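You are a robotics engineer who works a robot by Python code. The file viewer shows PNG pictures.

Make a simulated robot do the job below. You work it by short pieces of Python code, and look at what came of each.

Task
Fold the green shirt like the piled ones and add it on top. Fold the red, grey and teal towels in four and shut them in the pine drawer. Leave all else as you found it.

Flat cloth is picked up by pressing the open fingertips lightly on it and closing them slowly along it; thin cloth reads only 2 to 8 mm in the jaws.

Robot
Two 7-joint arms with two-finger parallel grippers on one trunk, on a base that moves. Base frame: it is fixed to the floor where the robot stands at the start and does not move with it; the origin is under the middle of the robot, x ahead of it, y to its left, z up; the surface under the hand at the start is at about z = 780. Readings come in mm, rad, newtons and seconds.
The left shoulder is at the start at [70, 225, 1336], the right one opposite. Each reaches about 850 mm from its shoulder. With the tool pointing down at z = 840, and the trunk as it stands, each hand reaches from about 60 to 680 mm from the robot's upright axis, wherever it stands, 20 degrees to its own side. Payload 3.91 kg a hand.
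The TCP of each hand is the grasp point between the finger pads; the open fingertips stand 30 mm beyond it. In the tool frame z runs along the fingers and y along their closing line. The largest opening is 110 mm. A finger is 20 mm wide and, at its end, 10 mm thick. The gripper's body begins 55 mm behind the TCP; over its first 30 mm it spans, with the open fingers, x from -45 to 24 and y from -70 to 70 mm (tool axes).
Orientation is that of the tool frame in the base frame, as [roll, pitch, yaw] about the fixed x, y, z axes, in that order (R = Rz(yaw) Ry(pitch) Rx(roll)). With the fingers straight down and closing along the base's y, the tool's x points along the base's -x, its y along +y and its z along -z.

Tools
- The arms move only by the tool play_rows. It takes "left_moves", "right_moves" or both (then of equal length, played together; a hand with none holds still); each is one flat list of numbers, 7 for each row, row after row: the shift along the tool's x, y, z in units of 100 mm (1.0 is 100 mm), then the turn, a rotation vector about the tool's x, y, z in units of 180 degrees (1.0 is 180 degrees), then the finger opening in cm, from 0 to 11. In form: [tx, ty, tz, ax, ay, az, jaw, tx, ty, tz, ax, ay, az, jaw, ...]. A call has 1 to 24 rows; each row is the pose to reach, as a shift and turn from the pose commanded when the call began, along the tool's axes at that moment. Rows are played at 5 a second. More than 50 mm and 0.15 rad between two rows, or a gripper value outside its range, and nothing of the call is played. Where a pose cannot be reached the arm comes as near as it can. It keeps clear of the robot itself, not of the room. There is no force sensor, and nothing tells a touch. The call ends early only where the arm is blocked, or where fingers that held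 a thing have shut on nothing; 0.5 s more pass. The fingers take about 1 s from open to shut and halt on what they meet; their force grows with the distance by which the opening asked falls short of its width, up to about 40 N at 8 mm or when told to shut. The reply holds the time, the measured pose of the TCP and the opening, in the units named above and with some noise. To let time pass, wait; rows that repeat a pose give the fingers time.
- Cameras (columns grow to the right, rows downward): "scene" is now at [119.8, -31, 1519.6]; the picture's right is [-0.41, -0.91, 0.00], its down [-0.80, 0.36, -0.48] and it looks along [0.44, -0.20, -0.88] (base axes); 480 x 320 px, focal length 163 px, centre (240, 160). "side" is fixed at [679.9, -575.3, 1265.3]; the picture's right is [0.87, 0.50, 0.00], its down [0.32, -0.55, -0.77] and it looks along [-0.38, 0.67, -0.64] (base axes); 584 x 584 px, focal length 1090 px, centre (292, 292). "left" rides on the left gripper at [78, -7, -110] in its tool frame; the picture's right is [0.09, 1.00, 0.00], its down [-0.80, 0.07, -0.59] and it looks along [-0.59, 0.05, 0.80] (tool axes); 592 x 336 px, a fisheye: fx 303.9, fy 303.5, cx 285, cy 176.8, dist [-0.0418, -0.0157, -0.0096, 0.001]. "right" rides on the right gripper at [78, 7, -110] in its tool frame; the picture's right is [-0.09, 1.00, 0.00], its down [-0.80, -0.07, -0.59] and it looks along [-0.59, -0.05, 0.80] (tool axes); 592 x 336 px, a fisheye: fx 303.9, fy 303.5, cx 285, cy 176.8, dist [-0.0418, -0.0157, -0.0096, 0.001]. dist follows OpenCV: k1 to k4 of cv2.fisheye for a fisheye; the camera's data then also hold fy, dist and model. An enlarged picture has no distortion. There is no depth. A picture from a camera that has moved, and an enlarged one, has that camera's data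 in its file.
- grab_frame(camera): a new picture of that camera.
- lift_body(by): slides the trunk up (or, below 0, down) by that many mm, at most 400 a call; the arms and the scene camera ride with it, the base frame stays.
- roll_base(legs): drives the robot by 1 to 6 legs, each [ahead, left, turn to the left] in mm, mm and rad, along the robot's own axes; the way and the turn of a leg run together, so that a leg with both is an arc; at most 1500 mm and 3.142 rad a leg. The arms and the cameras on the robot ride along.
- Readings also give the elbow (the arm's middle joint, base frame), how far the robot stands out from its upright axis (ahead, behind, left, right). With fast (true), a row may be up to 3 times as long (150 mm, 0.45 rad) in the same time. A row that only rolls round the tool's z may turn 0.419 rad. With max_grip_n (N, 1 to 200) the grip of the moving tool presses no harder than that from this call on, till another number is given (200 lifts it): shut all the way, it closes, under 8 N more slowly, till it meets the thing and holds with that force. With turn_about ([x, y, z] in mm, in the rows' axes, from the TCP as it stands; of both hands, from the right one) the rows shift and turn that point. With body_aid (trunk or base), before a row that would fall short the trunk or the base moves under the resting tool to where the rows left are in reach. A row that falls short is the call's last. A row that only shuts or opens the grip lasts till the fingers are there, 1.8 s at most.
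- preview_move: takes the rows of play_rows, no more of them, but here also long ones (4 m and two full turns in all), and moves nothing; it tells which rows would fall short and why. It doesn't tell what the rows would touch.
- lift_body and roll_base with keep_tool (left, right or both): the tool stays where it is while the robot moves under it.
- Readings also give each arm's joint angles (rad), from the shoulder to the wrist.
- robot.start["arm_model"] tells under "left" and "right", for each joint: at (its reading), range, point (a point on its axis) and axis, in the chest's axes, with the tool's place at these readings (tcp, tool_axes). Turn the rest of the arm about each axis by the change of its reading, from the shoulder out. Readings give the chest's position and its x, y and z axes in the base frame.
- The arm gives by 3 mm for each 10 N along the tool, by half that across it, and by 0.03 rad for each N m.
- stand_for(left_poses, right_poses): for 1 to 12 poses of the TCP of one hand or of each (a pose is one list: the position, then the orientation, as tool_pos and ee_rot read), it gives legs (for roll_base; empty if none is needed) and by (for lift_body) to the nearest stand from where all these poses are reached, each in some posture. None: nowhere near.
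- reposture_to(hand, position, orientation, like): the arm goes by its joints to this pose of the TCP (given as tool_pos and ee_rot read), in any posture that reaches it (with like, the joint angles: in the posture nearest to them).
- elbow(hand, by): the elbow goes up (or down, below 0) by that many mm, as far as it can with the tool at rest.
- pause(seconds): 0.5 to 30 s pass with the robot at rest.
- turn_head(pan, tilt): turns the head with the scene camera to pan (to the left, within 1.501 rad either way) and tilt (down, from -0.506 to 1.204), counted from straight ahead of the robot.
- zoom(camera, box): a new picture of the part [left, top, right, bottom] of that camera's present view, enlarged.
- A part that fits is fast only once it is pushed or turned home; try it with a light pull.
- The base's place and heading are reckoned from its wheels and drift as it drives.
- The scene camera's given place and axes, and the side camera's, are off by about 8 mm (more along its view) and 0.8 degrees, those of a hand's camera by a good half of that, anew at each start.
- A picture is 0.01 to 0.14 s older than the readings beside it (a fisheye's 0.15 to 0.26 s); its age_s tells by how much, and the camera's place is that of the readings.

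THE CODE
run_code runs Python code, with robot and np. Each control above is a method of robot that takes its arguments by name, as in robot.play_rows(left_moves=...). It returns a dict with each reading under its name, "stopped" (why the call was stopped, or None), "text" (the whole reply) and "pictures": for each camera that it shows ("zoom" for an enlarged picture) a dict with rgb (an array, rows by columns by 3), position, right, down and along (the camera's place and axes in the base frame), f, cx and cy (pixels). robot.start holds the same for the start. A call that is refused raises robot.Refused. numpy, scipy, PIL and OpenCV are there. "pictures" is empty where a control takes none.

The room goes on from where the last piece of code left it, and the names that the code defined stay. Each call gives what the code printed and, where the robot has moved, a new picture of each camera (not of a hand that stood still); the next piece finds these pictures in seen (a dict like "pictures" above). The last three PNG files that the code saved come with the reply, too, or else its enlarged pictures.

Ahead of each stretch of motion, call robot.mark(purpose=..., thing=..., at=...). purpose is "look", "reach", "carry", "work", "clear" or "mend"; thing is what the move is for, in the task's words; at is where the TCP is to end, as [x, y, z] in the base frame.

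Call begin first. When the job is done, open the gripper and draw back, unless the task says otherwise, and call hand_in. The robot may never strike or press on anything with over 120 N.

Request:
begin()

```text
The code runs in /workdir/runs/start0.
time: 0.0
left_tool_pos: [490.3, 60.8, 929.1]
left_ee_rot: [3.142, 0.0, -3.142]
left_gripper_width: 110.0
left_joint angles: [0.227, -0.113, -0.314, 1.573, -0.143, -1.822, 0.469]
left_elbow: [155.0, 185.0, 1051.0]
right_tool_pos: [411.1, -299.1, 1011.9]
right_ee_rot: [3.14, 0.0, 3.14]
right_gripper_width: 110.0
right_joint angles: [1.873, 1.117, -2.14, 2.002, -1.246, -0.005, 2.419]
right_elbow: [213.0, -487.0, 1369.0]
trunk travel left (down, up): [-831.0, 109.0]
robot x, y, heading: [-1.9, 0.2, -0.0]
stands out: [540.0, 260.0, 280.0, 570.0]
chest position: [4.8, -2.0, 1335.8]
chest axes: [[1.0, 0.0, -0.0036], [0.0, 1.0, 0.0015], [0.0036, -0.0015, 1.0]]
head pan, tilt: [-0.419, 1.065]
at 0 s; pictures: scene, right, left, side
```

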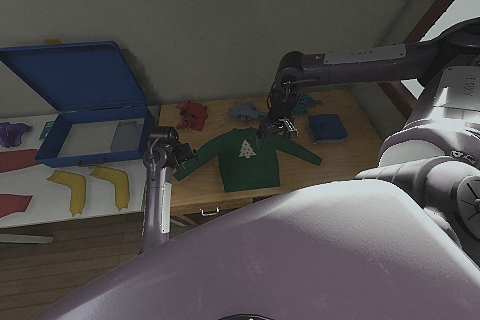

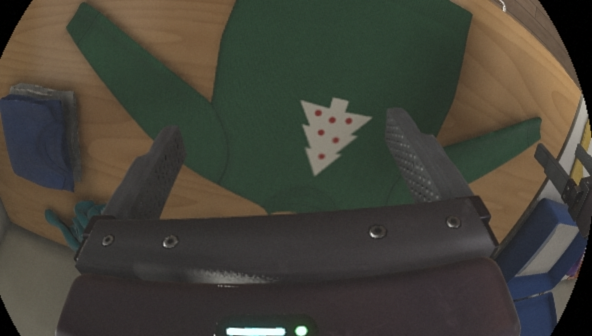

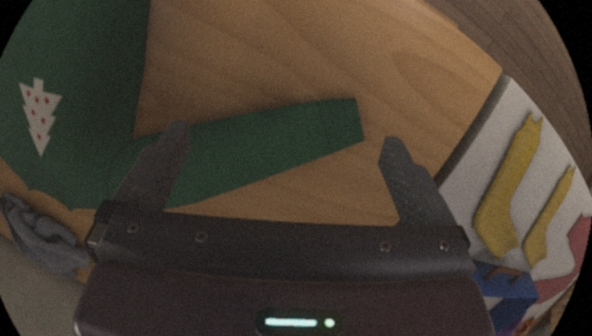

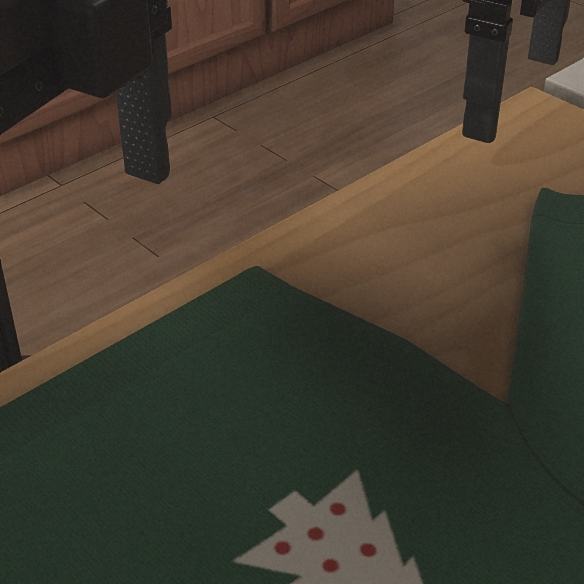

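```python
import json
print(robot.start.keys())
for k,v in robot.start.items():
    if k not in('pictures','text'): print(k, v)
for k,p in robot.start['pictures'].items():
    print(k,{a:b for a,b in p.items() if a!='rgb'})
z=robot.zoom(camera='scene',box=[150,80,370,230])
print(z['text'])
z=robot.zoom(camera='scene',box=[280,85,360,150])
z=robot.zoom(camera='scene',box=[165,85,285,150])
```

```text
dict_keys(['stopped', 'text', 'time', 'left_tool_pos', 'left_ee_rot', 'left_gripper_width', 'left_joint angles', 'left_elbow', 'right_tool_pos', 'right_ee_rot', 'right_gripper_width', 'right_joint angles', 'right_elbow', 'trunk travel left (down, up)', 'robot x, y, heading', 'stands out', 'chest position', 'chest axes', 'head pan, tilt', 'pictures', 'arm_model'])
stopped None
time 0.0
left_tool_pos [490.3, 60.8, 929.1]
left_ee_rot [3.142, 0.0, -3.142]
left_gripper_width 110.0
left_joint angles [0.227, -0.113, -0.314, 1.573, -0.143, -1.822, 0.469]
left_elbow [155.0, 185.0, 1051.0]
right_tool_pos [411.1, -299.1, 1011.9]
right_ee_rot [3.14, 0.0, 3.14]
right_gripper_width 110.0
right_joint angles [1.873, 1.117, -2.14, 2.002, -1.246, -0.005, 2.419]
right_elbow [213.0, -487.0, 1369.0]
trunk travel left (down, up) [-831.0, 109.0]
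robot x, y, heading [-1.9, 0.2, -0.0]
stands out [540.0, 260.0, 280.0, 570.0]
chest position [4.8, -2.0, 1335.8]
chest axes [[1.0, 0.0, -0.0036], [0.0, 1.0, 0.0015], [0.0036, -0.0015, 1.0]]
head pan, tilt [-0.419, 1.065]
arm_model {'left': {'at': [0.22689, -0.1131, -0.31416, 1.57167, -0.14242, -1.82195, 0.46932], 'range': [[-1.15192, 2.96706], [-0.40143, 2.56563], [-2.56563, 2.56563], [0.03491, 2.51327], [-1.46608, 1.46608], [-2.00713, 2.00713], [-3.00197, 3.00197]], 'point': [[65.2, 157.0, 0.2], [65.2, 227.0, 0.1], [85.6, 216.7, -87.0], [151.6, 186.6, -285.0], [417.8, 96.9, -232.4], [482.4, 64.1, -213.3], [482.8, 64.0, -268.3]], 'axis': [[0.0, -1.0, 0.0015], [0.9736, 0.0003, 0.2284], [-0.2269, 0.1143, 0.9672], [-0.3254, -0.9449, 0.0354], [-0.2278, 0.1146, 0.9669], [-0.4523, -0.8919, -0.0008], [-0.0064, 0.0023, 1.0]], 'slides': [False, False, False, False, False, False, False], 'tcp': [483.6, 63.7, -403.3], 'tool_axes': [[-1.0, 0.0, -0.0064], [0.0, 1.0, -0.0023], [0.0064, -0.0023, -1.0]]}, 'right': {'at': [1.87274, 1.11719, -2.13942, 2.00224, -1.24634, -0.00436, 2.41903], 'range': [[-1.15192, 2.96706], [-0.40143, 2.56563], [-2.56563, 2.56563], [0.03491, 2.51327], [-1.46608, 1.46608], [-2.00713, 2.00713], [-3.00197, 3.00197]], 'point': [[65.2, -153.0, 0.7], [65.2, -223.0, 0.8], [102.8, -303.8, 12.8], [208.3, -485.2, 35.0], [402.4, -295.8, -55.0], [402.6, -295.7, -130.0], [403.0, -295.8, -184.9]], 'axis': [[0.0, -1.0, 0.0015], [0.3008, -0.0015, -0.9537], [0.418, -0.8986, 0.1332], [0.2081, 0.2374, 0.9488], [0.7495, -0.662, 0.0013], [0.662, 0.7495, 0.0032], [0.0064, -0.0014, -1.0]], 'slides': [False, False, False, False, False, False, False], 'tcp': [403.8, -296.0, -319.9], 'tool_axes': [[-1.0, 0.0009, -0.0064], [0.0009, 1.0, -0.0014], [0.0064, -0.0014, -1.0]]}}
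scene {'position': array([ 119.8,  -31. , 1519.6]), 'right': array([-4.071e-01, -9.134e-01,  1.000e-04]), 'down': array([-0.8009,  0.3569, -0.4808]), 'along': array([ 0.4391, -0.1958, -0.8768]), 'f': 163.1, 'cx': 240.0, 'cy': 160.0, 'age_s': 0.107}
right {'position': array([ 334. , -292.9, 1121.2]), 'right': array([0.0896, 0.9959, 0.0026]), 'down': array([ 0.8011, -0.0735,  0.5939]), 'along': array([ 0.5918, -0.0512, -0.8045]), 'f': 303.9, 'cx': 285.0, 'cy': 176.8, 'fy': 303.5, 'dist': array([-0.0418, -0.0157, -0.0096,  0.001 ]), 'model': 'fisheye', 'age_s': 0.208}
left {'position': array([ 412.7,   53.6, 1038.6]), 'right': array([-0.0874,  0.9962,  0.0018]), 'down': array([0.8012, 0.0692, 0.5943]), 'along': array([ 0.592 ,  0.0534, -0.8042]), 'f': 303.9, 'cx': 285.0, 'cy': 176.8, 'fy': 303.5, 'dist': array([-0.0418, -0.0157, -0.0096,  0.001 ]), 'model': 'fisheye', 'age_s': 0.182}
side {'position': array([ 679.9, -575.3, 1265.3]), 'right': array([0.8677, 0.4971, 0.    ]), 'down': array([ 0.3159, -0.5513, -0.7722]), 'along': array([-0.3839,  0.67  , -0.6354]), 'f': 1089.8, 'cx': 292.0, 'cy': 292.0, 'age_s': 0.095}
2.13 times; it has an f, cx and cy of its own
at 0 s; pictures: 002_zoom.png, 003_zoom.png, 004_zoom.png
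```

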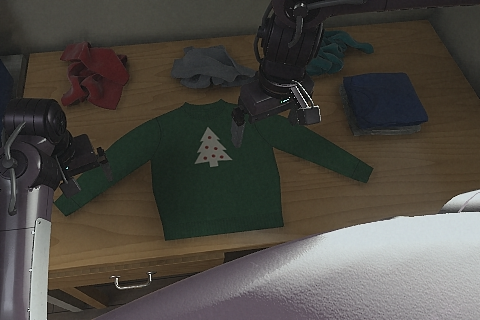

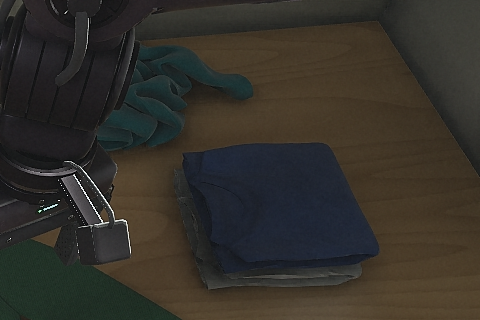

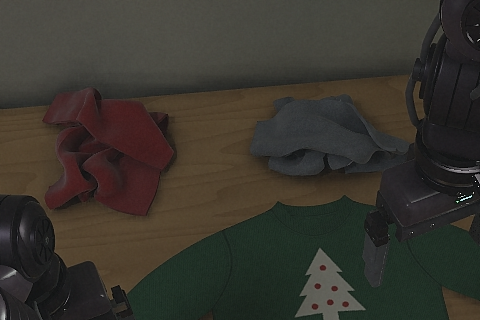

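```python
import cv2, os
from PIL import Image
from scipy.spatial.transform import Rotation as Rot
np.set_printoptions(precision=1,suppress=True,linewidth=160)
def camR(p): 
    return np.array([p['right'],p['down'],p['along']],float)
def project(p,P):
    P=np.asarray(P,float); sh=P.shape[:-1]
    q=(P.reshape(-1,3)-np.array(p['position']))@camR(p).T
    if p.get('model')=='fisheye':
        r=np.hypot(q[:,0],q[:,1]); th=np.arctan2(r,q[:,2]); k=p['dist']
        td=th*(1+k[0]*th**2+k[1]*th**4+k[2]*th**6+k[3]*th**8)
        s=td/np.maximum(r,1e-9)
        uv=np.stack([p['cx']+p['f']*q[:,0]*s,p['cy']+p.get('fy',p['f'])*q[:,1]*s],-1)
        uv[th>1.25]=-1e4
    else:
        uv=np.stack([p['cx']+p['f']*q[:,0]/q[:,2],p['cy']+p.get('fy',p['f'])*q[:,1]/q[:,2]],-1)
        uv[q[:,2]<=0]=-1e4
    return uv.reshape(*sh,2)
def ray(p,u,v):
    x=(u-p['cx'])/p['f']; y=(v-p['cy'])/p.get('fy',p['f'])
    if p.get('model')=='fisheye':
        td=np.hypot(x,y); th=td; k=p['dist']
        for _ in range(30):
            th=td/(1+k[0]*th**2+k[1]*th**4+k[2]*th**6+k[3]*th**8)
        d=np.array([x/max(td,1e-9)*np.sin(th),y/max(td,1e-9)*np.sin(th),np.cos(th)])
    else: d=np.array([x,y,1.])
    d=d@camR(p); return d/np.linalg.norm(d)
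def hit(p,u,v,z=780):
    d=ray(p,u,v); o=np.array(p['position'],float); return o+d*(z-o[2])/d[2]
def tri(obs):
    A=np.zeros((3,3));b=np.zeros(3)
    for p,u,v in obs:
        d=ray(p,u,v);M=np.eye(3)-np.outer(d,d);A+=M;b+=M@np.array(p['position'])
    X=np.linalg.solve(A,b)
    return X,[float(np.linalg.norm(np.cross(X-np.array(p['position']),ray(p,u,v)))) for p,u,v in obs]
def warp(p,xr,yr,z=780,s=1.0):
    xs=np.arange(xr[1],xr[0],-1/s); ys=np.arange(yr[1],yr[0],-1/s)
    X,Y=np.meshgrid(xs,ys,indexing='ij')
    uv=project(p,np.stack([X,Y,np.full_like(X,z)],-1)).astype(np.float32)
    H,W=p['rgb'].shape[:2]
    m=(uv[...,0]>=0.5)&(uv[...,0]<W-1)&(uv[...,1]>=0.5)&(uv[...,1]<H-1)
    return cv2.remap(np.ascontiguousarray(p['rgb']),uv[...,0]-0.5,uv[...,1]-0.5,cv2.INTER_CUBIC),m
def gam(im,g=0.65): return (255*(im/255.)**g).astype(np.uint8)
def grid(im,xr,yr,s,step=50):
    im=np.ascontiguousarray(im); o=im.copy()
    for x in range(int(np.ceil(xr[0]/step)*step),int(xr[1]),step):
        r=int(round((xr[1]-x)*s)); cv2.line(o,(0,r),(im.shape[1],r),(255,255,255),1)
    for y in range(int(np.ceil(yr[0]/step)*step),int(yr[1]),step):
        c=int(round((yr[1]-y)*s)); cv2.line(o,(c,0),(c,im.shape[0]),(255,255,255),1)
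    im=cv2.addWeighted(im,0.82,o,0.18,0)
    for x in range(int(np.ceil(xr[0]/step)*step),int(xr[1]),step):
        r=int(round((xr[1]-x)*s)); cv2.putText(im,str(x),(2,r+4),0,0.38,(255,255,0),1)
    for y in range(int(np.ceil(yr[0]/step)*step),int(yr[1]),step):
        c=int(round((yr[1]-y)*s)); cv2.putText(im,str(y),(c-14,10),0,0.36,(255,255,0),1)
    return im
def save(im,name): Image.fromarray(im).save(name)
def zoomp(cam,box):
    return robot.zoom(camera=cam,box=[float(b) for b in box])['pictures']['zoom']
def mosaic(xr,yr,z=780,s=1.0,cam='scene',name='top.png',step=50,g=0.65,tile=(80,53),raw=False):
    p=robot.grab_frame(camera=cam)['pictures'][cam]
    H,W=p['rgb'].shape[:2]
    out,_=warp(p,xr,yr,z,s)
    X,Y=np.meshgrid(np.linspace(*xr,40),np.linspace(*yr,40)); uv=project(p,np.stack([X,Y,np.full_like(X,z)],-1)).reshape(-1,2)
    uv=uv[(uv[:,0]>0)&(uv[:,0]<W)&(uv[:,1]>0)&(uv[:,1]<H)]
    tw,th=tile
    u0,v0=np.floor(uv.min(0));u1,v1=uv.max(0)
    for u in np.arange(u0,u1,tw-4):
        for v in np.arange(v0,v1,th-4):
            u_=min(u,W-tw);v_=min(v,H-th)
            if not ((uv[:,0]>u_-3)&(uv[:,0]<u_+tw+3)&(uv[:,1]>v_-3)&(uv[:,1]<v_+th+3)).any(): continue
            q=zoomp(cam,[u_,v_,u_+tw,v_+th]); im,m=warp(q,xr,yr,z,s); out[m]=im[m]
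    if name: save(grid(gam(out,g),xr,yr,s,step),name)
    return out
top0=mosaic((200,850),(-950,250),s=1.1)
```

```text
at 0 s; pictures: top.png
```

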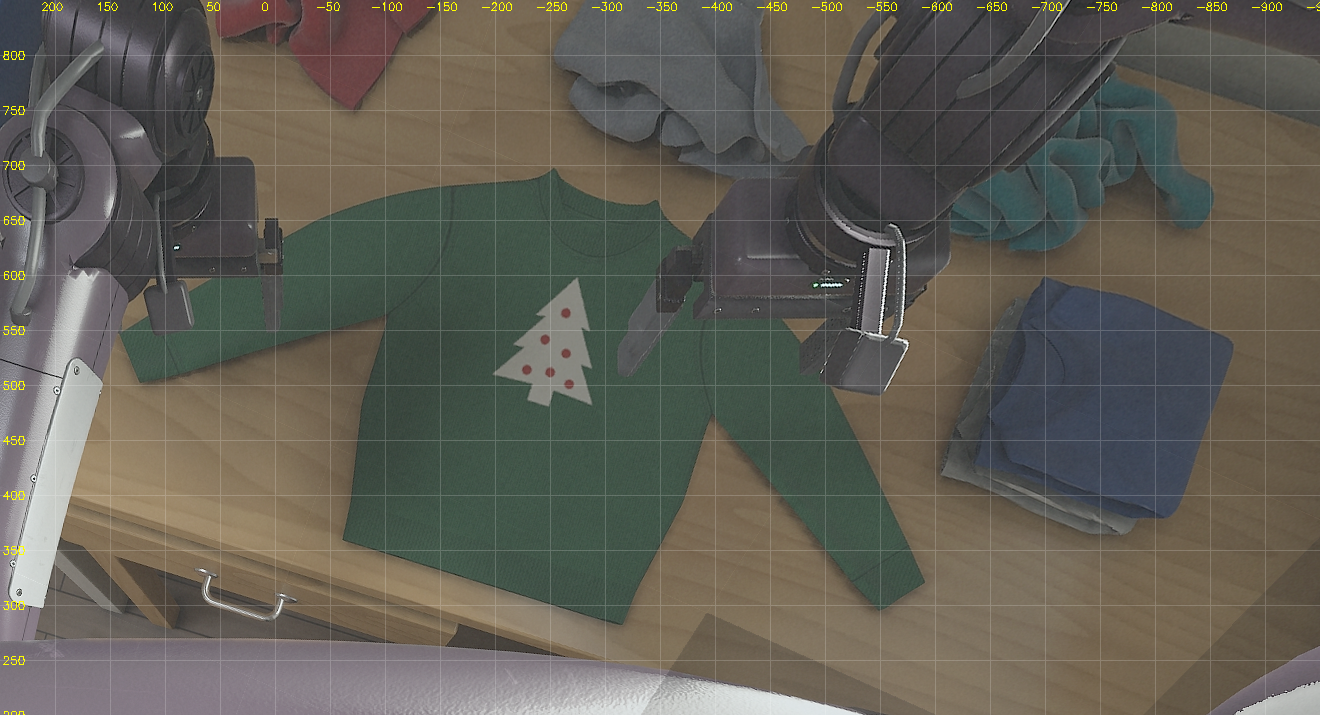

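```python
top0=mosaic((0,1100),(-1200,400),s=0.85)
def bigzoom(cam,box,name,g=0.65,k=2):
    q=zoomp(cam,box); im=gam(q['rgb'],g); im=cv2.resize(im,None,fx=k,fy=k,interpolation=cv2.INTER_CUBIC); save(im,name); return q
q=bigzoom('scene',[165,180,255,240],'drawer.png',0.5)
q=bigzoom('right',[0,70,110,210],'pile.png',0.6)
```

```text
at 0 s; pictures: top.png, drawer.png, pile.png
```

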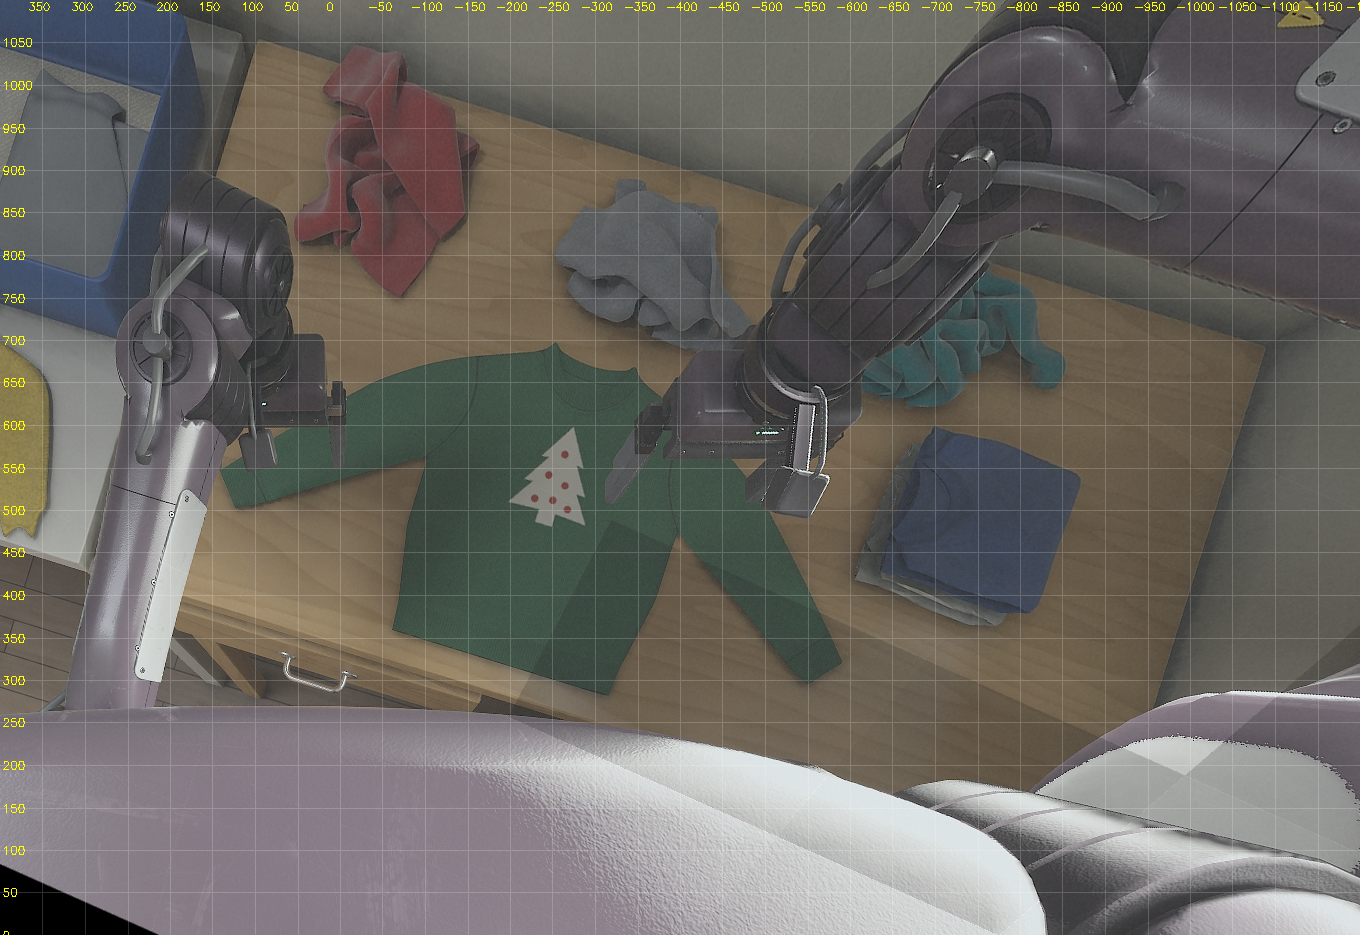

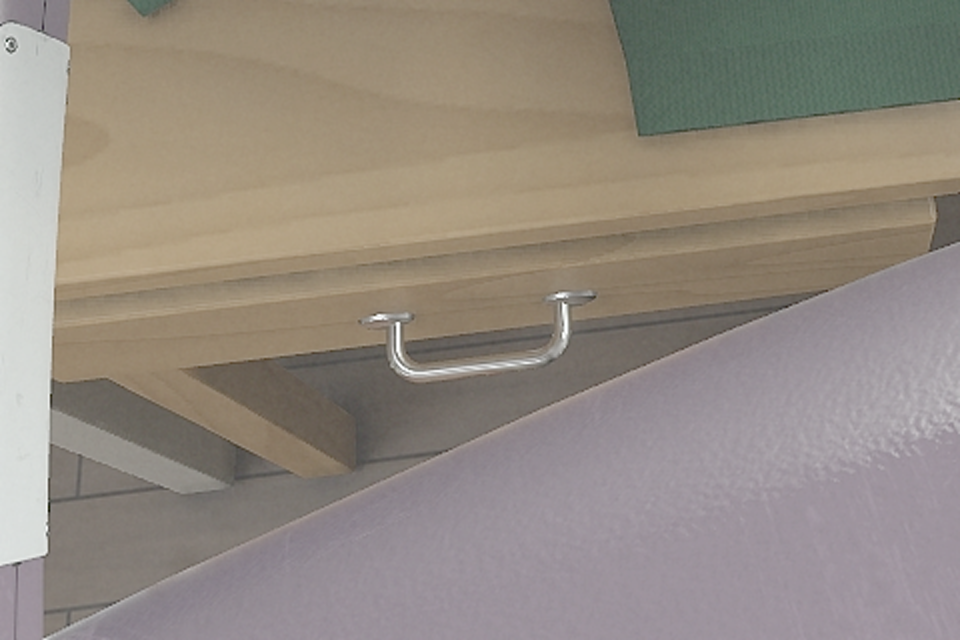

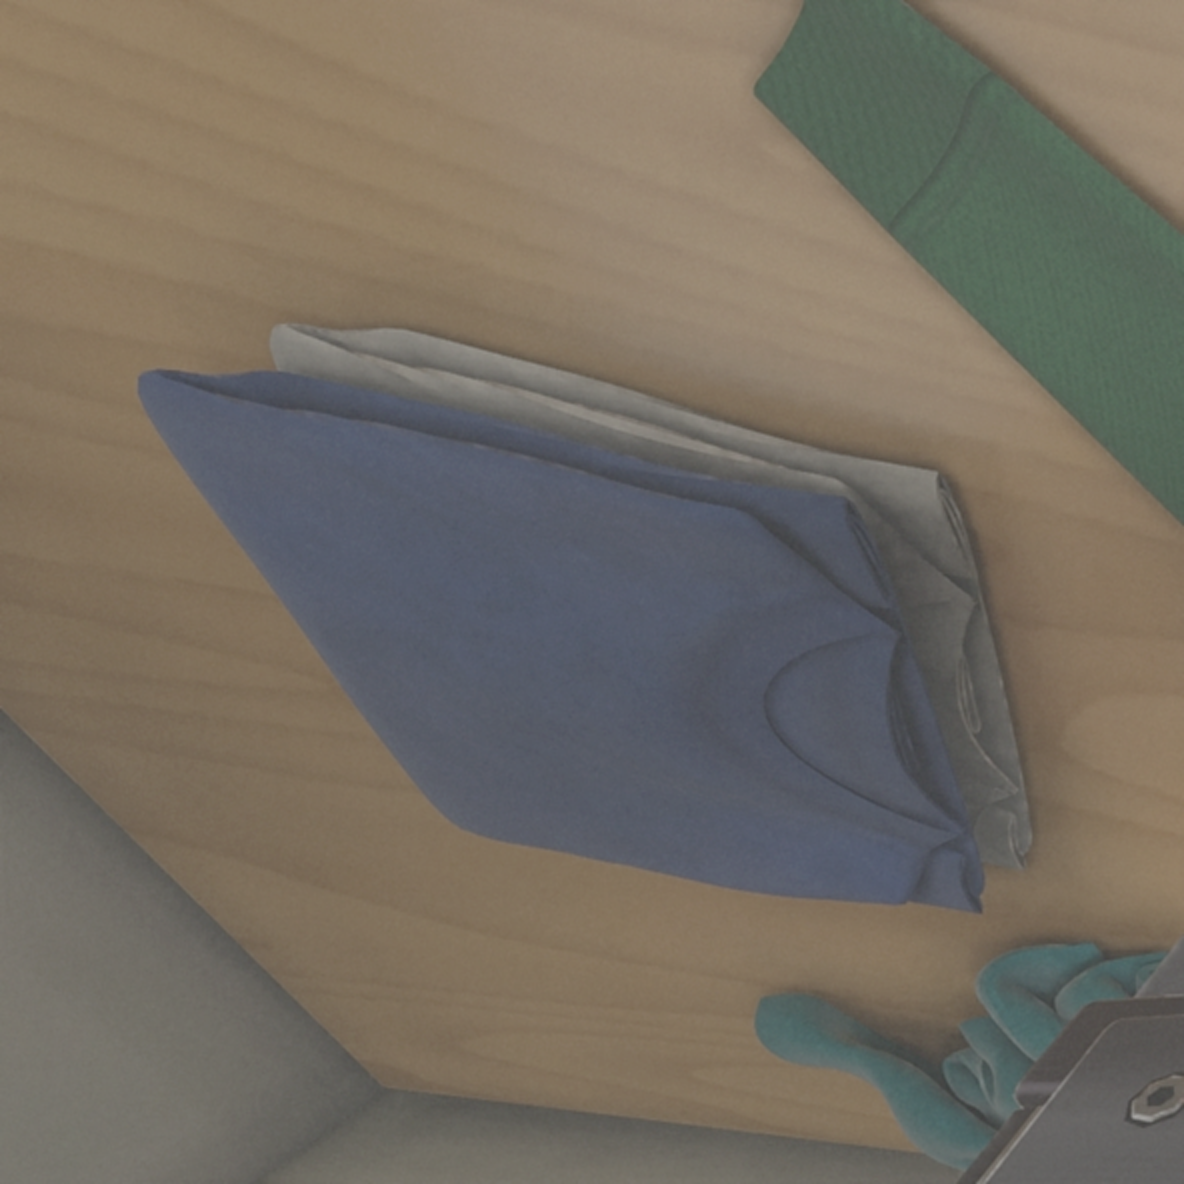

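```python
import time
q=bigzoom('right',[45,85,100,195],'pile1.png',0.55,k=1.6)
q=bigzoom('scene',[298,105,358,150],'pile2.png',0.5,k=2.4)
q=bigzoom('right',[230,160,370,225],'neck.png',0.55,k=2)
```

```text
at 0 s; pictures: pile1.png, pile2.png, neck.png
```

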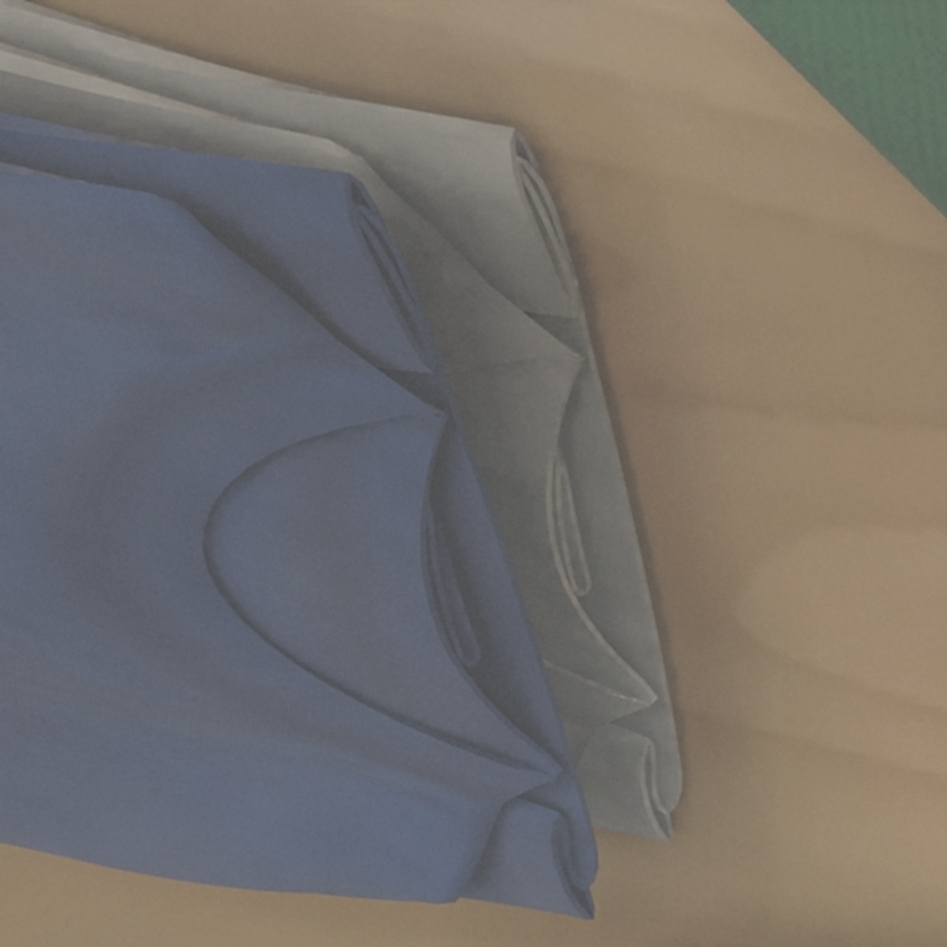

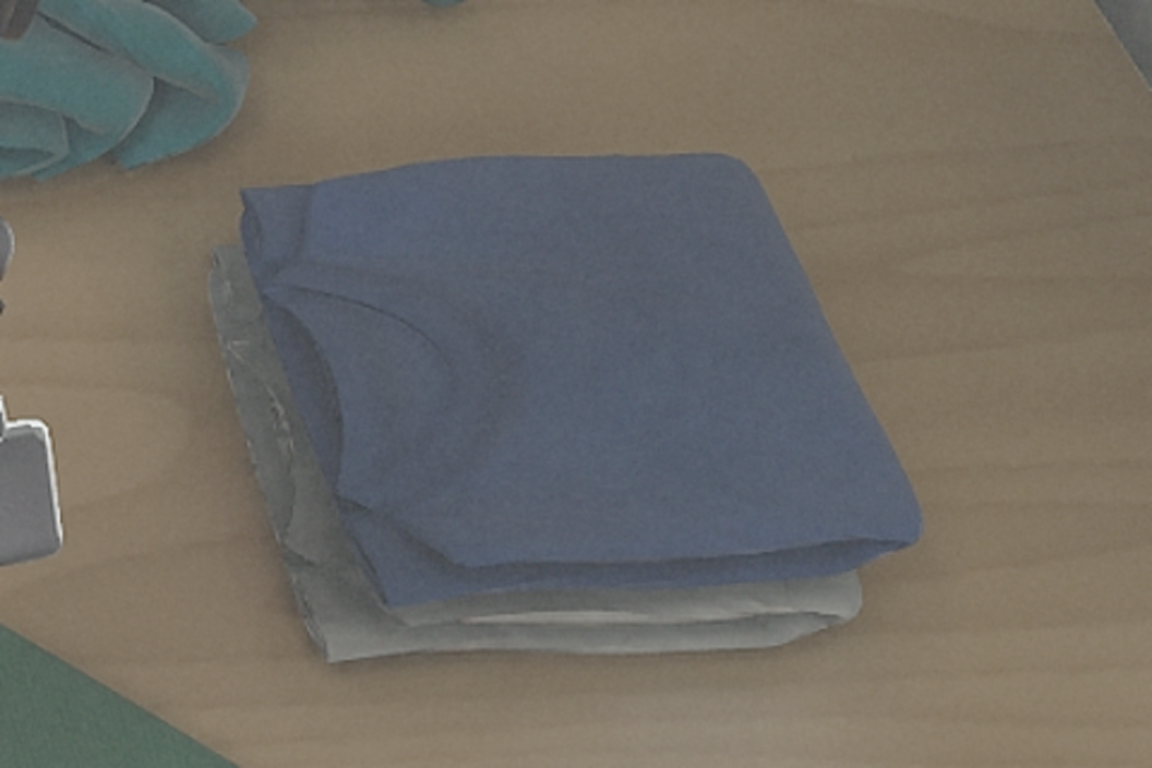

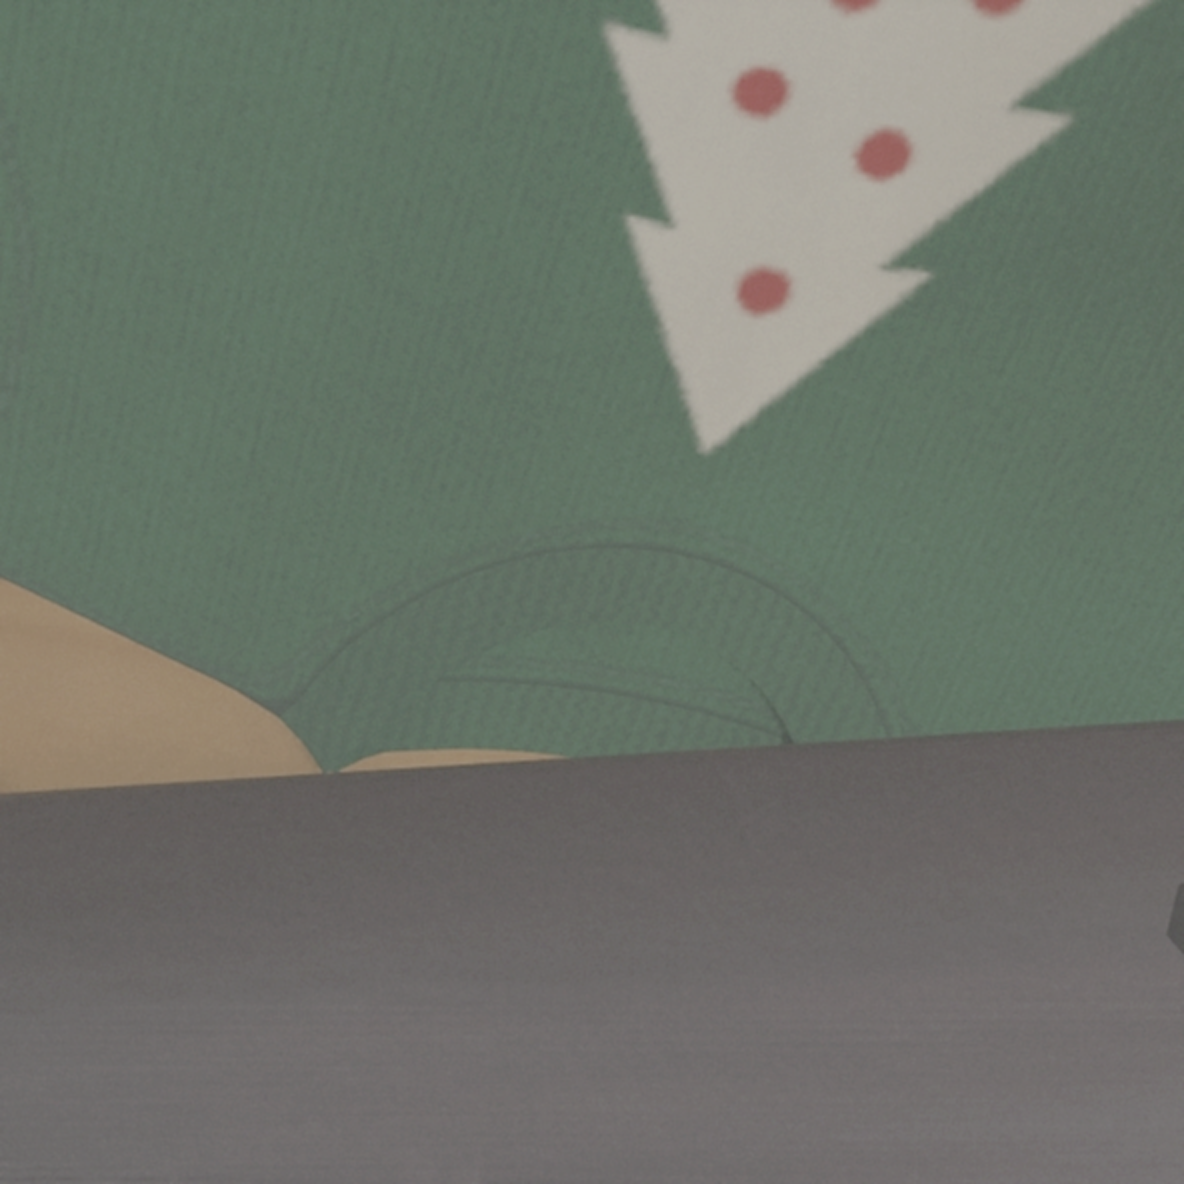

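```python
from scipy import ndimage as ndi
def dots(q):
    im=cv2.GaussianBlur(q['rgb'],(0,0),1.0).astype(float)
    m=(im[...,0]>1.6*im[...,1])&(im[...,0]>1.6*im[...,2])&(im[...,0]>40)
    lab,n=ndi.label(m); out=[]
    for i in range(1,n+1):
        a=(lab==i).sum()
        if 20<a<3000:
            c=ndi.center_of_mass(lab==i); out.append((c[1]+0.5,c[0]+0.5,a))
    return out
Z={}
Z['scene']=zoomp('scene',[215,130,295,183]); Z['right']=zoomp('right',[285,85,385,185]); Z['left']=zoomp('left',[0,70,100,170]); Z['side']=zoomp('side',[220,384,420,584])
D={}
for k,q in Z.items():
    d=dots(q); D[k]=d
    print(k,q['rgb'].shape,[(hit(q,u,v)[:2].round(1).tolist(),int(a)) for u,v,a in d])
```

```text
scene (320, 480, 3) [([565.5, -264.1], 38), ([541.7, -245.1], 39), ([529.1, -264.3], 37), ([511.9, -249.6], 40), ([501.0, -266.8], 40), ([514.2, -228.5], 38)]
right (592, 592, 3) [([491.8, -264.8], 896), ([502.8, -247.5], 889), ([505.4, -226.2], 878), ([519.6, -262.2], 757), ([532.5, -243.2], 762), ([556.1, -262.4], 667)]
left (592, 592, 3) [([502.2, -257.9], 208), ([513.1, -241.0], 197), ([515.6, -220.1], 184), ([529.8, -255.4], 161), ([542.5, -236.8], 153), ([566.1, -255.5], 126)]
side (584, 584, 3) [([505.0, -217.9], 1096), ([502.5, -239.3], 1178), ([491.5, -256.8], 1174), ([532.6, -234.8], 1236), ([519.7, -254.0], 1200)]
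at 0 s; pictures: 051_zoom.png, 052_zoom.png, 053_zoom.png
```

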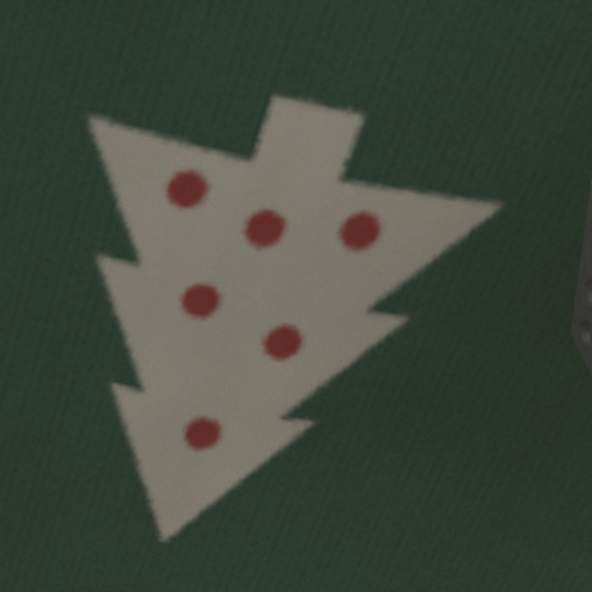

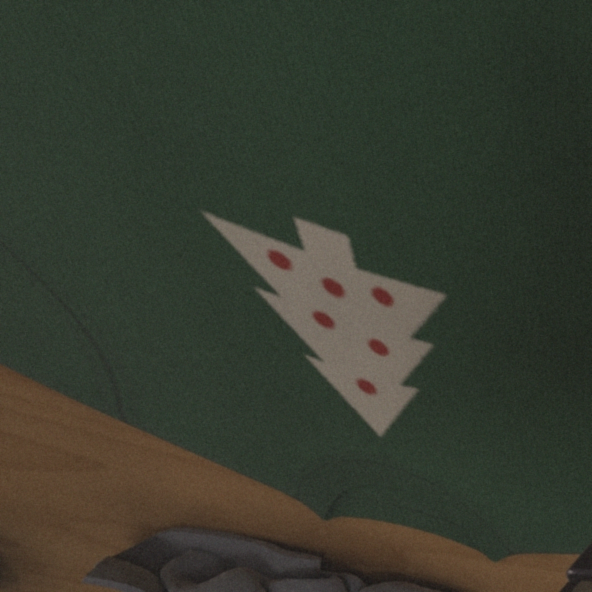

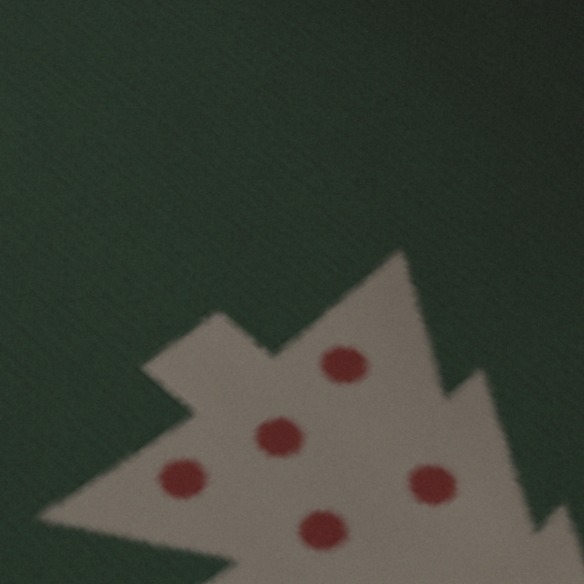

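```python
AM=robot.start['arm_model']
def rv(a,t): return Rot.from_rotvec(np.asarray(a,float)*t).as_matrix()
def _rod(a,t):
    K=np.array([[0,-a[2],a[1]],[a[2],0,-a[0]],[-a[1],a[0],0]]); return np.eye(3)+np.sin(t)*K+(1-np.cos(t))*K@K
MD={h:dict(at=np.array(m['at']),pt=np.array(m['point']),ax=np.array(m['axis'])/np.linalg.norm(m['axis'],axis=1)[:,None],tcp=np.array(m['tcp']),R=np.array(m['tool_axes']).T,rng=np.array(m['range'])) for h,m in AM.items()}
def fk(h,q):
    m=MD[h];R=np.eye(3);t=np.zeros(3);P=[];A=[]
    for i in range(7):
        P.append(R@m['pt'][i]+t);A.append(R@m['ax'][i])
        Ri=_rod(m['ax'][i],q[i]-m['at'][i]); t=R@(m['pt'][i]-Ri@m['pt'][i])+t; R=R@Ri
    return R@m['tcp']+t,R@m['R'],np.array(P),np.array(A)
def ik(h,p,Rt,q0,it=80,mg=0.04,qpref=None):
    q=np.array(q0,float);lo=MD[h]['rng'][:,0]+mg;hi=MD[h]['rng'][:,1]-mg;lo[3]=0.25
    for _ in range(it):
        x,R,P,A=fk(h,q)
        e=np.r_[p-x,300*Rot.from_matrix(Rt@R.T).as_rotvec()]
        if np.linalg.norm(e)<0.3 and qpref is None: break
        J=np.vstack([np.cross(A,x-P).T,300*A.T])
        free=np.ones(7,bool)
        for _2 in range(3):
            Jf=J*free; Ji=Jf.T@np.linalg.inv(Jf@Jf.T+200*np.eye(6)); dq=Ji@e
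            if qpref is not None and _<it-10: dq+= (np.eye(7)-Ji@Jf)@((qpref-q)*free)*0.2
            bad=((q<=lo+1e-6)&(dq<0))|((q>=hi-1e-6)&(dq>0))
            if not (bad&free).any(): break
            free&=~bad
        n=np.abs(dq).max()
        if n>0.3:dq*=0.3/n
        q=np.clip(q+dq*free,lo,hi)
    x,R,P,A=fk(h,q)
    return q,np.linalg.norm(np.r_[p-x,300*Rot.from_matrix(Rt@R.T).as_rotvec()])
np.set_printoptions(precision=2,suppress=True,linewidth=160)
print(fk('right',MD['left']['at'])[:3]); print(fk('right',MD['left']['at']*np.array([1,1,1,1,1,1,-1]))[:2])
for h in MD: print(h,fk(h,np.zeros(7))[2:], fk(h,np.zeros(7))[:2])
# table edges in the start mosaic
TH=np.radians(-17.0)
def warpT(p,ur,vr,z=780,s=1.0):
    us=ur[1]-(np.arange(int((ur[1]-ur[0])*s)))/s; vs=vr[1]-(np.arange(int((vr[1]-vr[0])*s)))/s
    U,V=np.meshgrid(us,vs,indexing='ij')
    uv=project(p,T2B(np.stack([U,V,np.full_like(U,z)],-1))).astype(np.float32)
    H,W=p['rgb'].shape[:2]
    m=(uv[...,0]>=1)&(uv[...,0]<W-1)&(uv[...,1]>=1)&(uv[...,1]<H-1)
    return cv2.remap(np.ascontiguousarray(p['rgb']),uv[...,0]-0.5,uv[...,1]-0.5,cv2.INTER_CUBIC),m
TO=np.zeros(3)
def RT(): return rv([0,0,1],TH)
def T2B(P): return np.asarray(P,float)@RT().T+TO
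def B2T(P): return (np.asarray(P,float)-TO)@RT()
def fixcam(cam,p): return p
def top(ur,vr,z=780,s=1.0,cam='scene',name='top.png',step=50,g=0.65,k=6,marks=()):
    p=fixcam(cam,robot.grab_frame(camera=cam)['pictures'][cam])
    H,W=p['rgb'].shape[:2]
    out,m=warpT(p,ur,vr,z,s); out[~m]=0
    tw,th=(W/k,H/k) if cam=='scene' else (W/k,W/k)
    U,V=np.meshgrid(np.linspace(*ur,50),np.linspace(*vr,50)); uv=project(p,T2B(np.stack([U,V,np.full_like(U,z)],-1))).reshape(-1,2)
    uv=uv[(uv[:,0]>0)&(uv[:,0]<W)&(uv[:,1]>0)&(uv[:,1]<H)]
    u0,v0=np.floor(uv.min(0));u1,v1=uv.max(0)
    fr=0.94 if cam in('scene','side') else 0.7
    for u in np.arange(max(u0-2,0),u1,tw*fr):
        for v in np.arange(max(v0-2,0),v1,th*fr):
            u_=min(u,W-tw);v_=min(v,H-th)
            if not ((uv[:,0]>u_-2)&(uv[:,0]<u_+tw+2)&(uv[:,1]>v_-2)&(uv[:,1]<v_+th+2)).any(): continue
            try: q=fixcam(cam,zoomp(cam,[u_,v_,u_+tw,v_+th]))
            except robot.Refused as e: continue
            im,m=warpT(q,ur,vr,z,s); out[m]=im[m]
    if name:
        im=grid(gam(out,g),ur,vr,s,step)
        for mk in marks: cv2.drawMarker(im,(int((vr[1]-mk[1])*s),int((ur[1]-mk[0])*s)),(255,0,255),0,9,1)
        save(im,name)
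    return out
t0=time.time()
top0=top((250,1030),(-900,450),s=1.0); print(time.time()-t0)
```

```text
(array([ 483.5 ,  -60.72, -402.89]), array([[-1.  , -0.  ,  0.01],
       [-0.  ,  1.  , -0.  ],
       [-0.01, -0.  , -1.  ]]), array([[  65.2 , -153.  ,    0.7 ],
       [  65.2 , -223.  ,    0.81],
       [  85.62, -212.95,  -86.19],
       [ 151.64, -183.32, -284.41],
       [ 417.77,  -93.45, -232.03],
       [ 482.42,  -60.54, -212.99],
       [ 482.73,  -60.61, -267.89]]))
(array([ 483.54,  -60.76, -402.89]), array([[-0.59, -0.81,  0.01],
       [-0.81,  0.59, -0.  ],
       [-0.  , -0.01, -1.  ]]))
left (array([[  65.2 ,  157.  ,    0.2 ],
       [  65.2 ,  227.  ,    0.1 ],
       [  65.48,  226.86,  -89.95],
       [  86.22,  226.57, -299.8 ],
       [  67.19,  226.13, -584.95],
       [  67.46,  226.  , -659.87],
       [  67.69,  225.97, -714.88]]), array([[ 0., -1.,  0.],
       [ 1., -0.,  0.],
       [-0.,  0.,  1.],
       [-0., -1.,  0.],
       [ 1., -0.,  0.],
       [-0., -1.,  0.],
       [-0.,  0.,  1.]])) (array([  68.12,  225.79, -849.88]), array([[-1.,  0.,  0.],
       [ 0.,  1., -0.],
       [-0., -0., -1.]]))
right (array([[  65.2 , -153.  ,    0.7 ],
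       [  65.2 , -223.  ,    0.81],
       [  65.53, -223.11,  -89.12],
       [  86.29, -223.34, -299.11],
       [  67.32, -223.69, -584.22],
       [  67.6 , -223.75, -659.22],
       [  67.74, -223.84, -714.12]]), array([[ 0., -1.,  0.],
       [-1., -0., -0.],
       [ 0., -0., -1.],
       [ 0., -1.,  0.],
       [-1., -0., -0.],
       [ 0., -1.,  0.],
       [ 0., -0., -1.]])) (array([  68.14, -224.02, -849.12]), array([[-1., -0.,  0.],
       [-0.,  1., -0.],
       [-0., -0., -1.]]))
5.147898435592651
at 0 s; pictures: top.png
```

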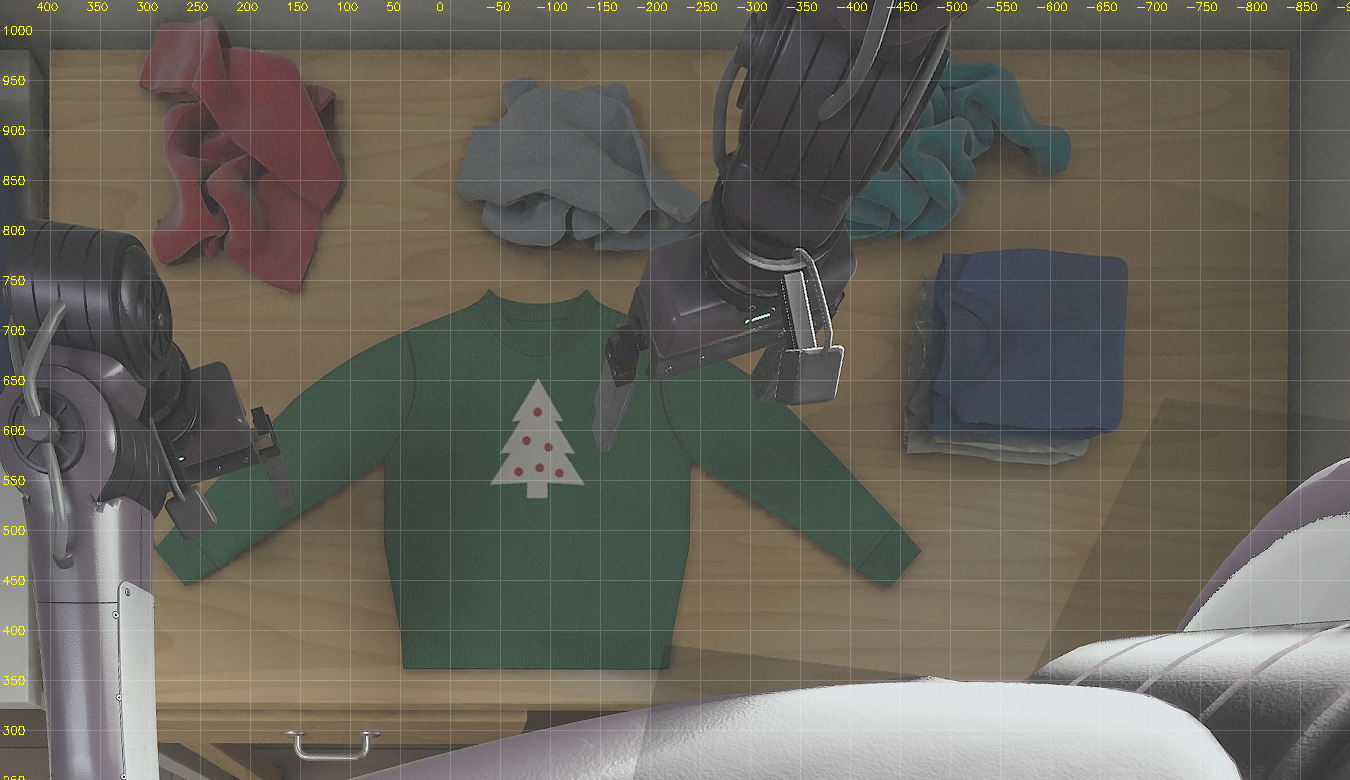

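```python
R0=np.diag([-1.,1,-1])
def Rz(d): return rv([0,0,1],np.radians(d))
def Rx(d): return rv([1,0,0],np.radians(d))
def Ry(d): return rv([0,1,0],np.radians(d))
def ori(yaw=0,fwd=0,left=0):
    # table frame: roll about vertical by yaw, then fingers lean toward +u (fwd) and +v (left)
    return Rx(left)@Ry(-fwd)@Rz(yaw)@R0
def segd(a,b,c,d):
    t=np.linspace(0,1,9)[:,None]; A=a+(b-a)*t; C=c+(d-c)*t
    return np.linalg.norm(A[:,None]-C[None],axis=-1).min()
def caps(h,q):
    x,R,P,A=fk(h,q)
    return [(P[1],P[3],58),(P[3],P[4],48),(P[4],P[5],48),(P[5],x-R[:,2]*90,45),(x+R@[-10,-50,-75],x+R@[-10,50,-75],35),(x+R@[78,-15,-110],x+R@[78,15,-110],25),(x,x-R[:,2]*50,20)]
def armgap(ql,qr):
    return min(segd(a,b,c,d)-r-s for a,b,r in caps('left',ql) for c,d,s in caps('right',qr))
SEEDS=[np.array([0.3,0.3,-0.4,1.5,-0.3,-1.6,0.3]),np.array([0.8,0.9,-1.2,1.4,-0.9,-1.0,1.0]),np.array([1.87,1.1,-2.14,2.0,-1.25,0,2.4])]
def solve(h,pT,RTb,st,seeds=SEEDS):
    bu,bv,ph,cz=st
    Rb=Rz(ph); p=Rb.T@(np.array(pT,float)-[bu,bv,cz])-[6,0,0]; R=Rb.T@RTb
    out=[]
    for s in seeds:
        q,e=ik(h,p,R,s,it=40)
        if e<2: out.append(q)
    return out
keys=[((382,1,810),ori(),(704,1,810),ori()),
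      ((322,250,1275),ori(left=-25),(644,250,1265),ori(left=60)),
      ((322,10,1040),ori(left=0),(644,10,1035),ori(left=35)),
      ((322,-230,812),ori(left=10),(644,-230,812),ori(left=25))]
t0=time.time()
for ph in (0,12,24):
  for bu in (40,80,120):
    for bv in (-120,-60,0,60):
      for cz in (1230,):
        st=(bu,bv,ph,cz); res=[]
        for pl,Rl,pr,Rr in keys:
            L=solve('left',pl,Rl,st);Rr_=solve('right',pr,Rr,st)
            res.append('L-' if not L else 'R-' if not Rr_ else int(max(armgap(a,b) for a in L for b in Rr_)))
        print(st,res)
print(time.time()-t0)
```

```text
(40, -120, 0, 1230) ['R-', 'L-', 'L-', 140]
(40, -60, 0, 1230) ['R-', 'L-', 'L-', 121]
(40, 0, 0, 1230) ['R-', 'L-', 'L-', 'L-']
(40, 60, 0, 1230) [39, 'L-', 'L-', 'L-']
(80, -120, 0, 1230) ['R-', 'L-', 'L-', 152]
(80, -60, 0, 1230) ['R-', 'L-', 'L-', 133]
(80, 0, 0, 1230) [81, 'L-', 'L-', 'L-']
(80, 60, 0, 1230) [85, 'L-', 'L-', 'L-']
(120, -120, 0, 1230) ['R-', 'L-', 'L-', 'L-']
(120, -60, 0, 1230) [115, 'L-', 'L-', 135]
(120, 0, 0, 1230) [142, 'L-', 'L-', 'L-']
(120, 60, 0, 1230) [152, 'L-', 'L-', 'L-']
(40, -120, 12, 1230) ['R-', 'L-', 'L-', 148]
(40, -60, 12, 1230) [90, 'L-', 'L-', 'L-']
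(40, 0, 12, 1230) [80, 187, 'L-', 'L-']
(40, 60, 12, 1230) [111, 187, 'L-', 'L-']
(80, -120, 12, 1230) [124, 'L-', 'L-', 149]
(80, -60, 12, 1230) [124, 'L-', 'L-', 132]
(80, 0, 12, 1230) [154, 'L-', 'L-', 'L-']
(80, 60, 12, 1230) [154, 187, 'L-', 'L-']
(120, -120, 12, 1230) [149, 'L-', 'L-', 144]
(120, -60, 12, 1230) [173, 'L-', 'L-', 130]
(120, 0, 12, 1230) [174, 'L-', 'L-', 'L-']
(120, 60, 12, 1230) [169, 187, 'L-', 'L-']
(40, -120, 24, 1230) [122, 187, 'L-', 142]
(40, -60, 24, 1230) [145, 187, 'L-', 'L-']
(40, 0, 24, 1230) [159, 187, 'L-', 'L-']
(40, 60, 24, 1230) [149, 187, 'L-', 'L-']
(80, -120, 24, 1230) [169, 'L-', 'L-', 137]
(80, -60, 24, 1230) [174, 187, 'L-', 'L-']
(80, 0, 24, 1230) [173, 187, 'L-', 'L-']
(80, 60, 24, 1230) [161, 187, 'L-', 'L-']
(120, -120, 24, 1230) [174, 'L-', 'L-', 132]
(120, -60, 24, 1230) [174, 'L-', 'L-', 'L-']
(120, 0, 24, 1230) [174, 187, 'L-', 'L-']
(120, 60, 24, 1230) [162, 187, 'L-', 'L-']
5.004857778549194
at 0 s; pictures: none, as the robot has not moved
```

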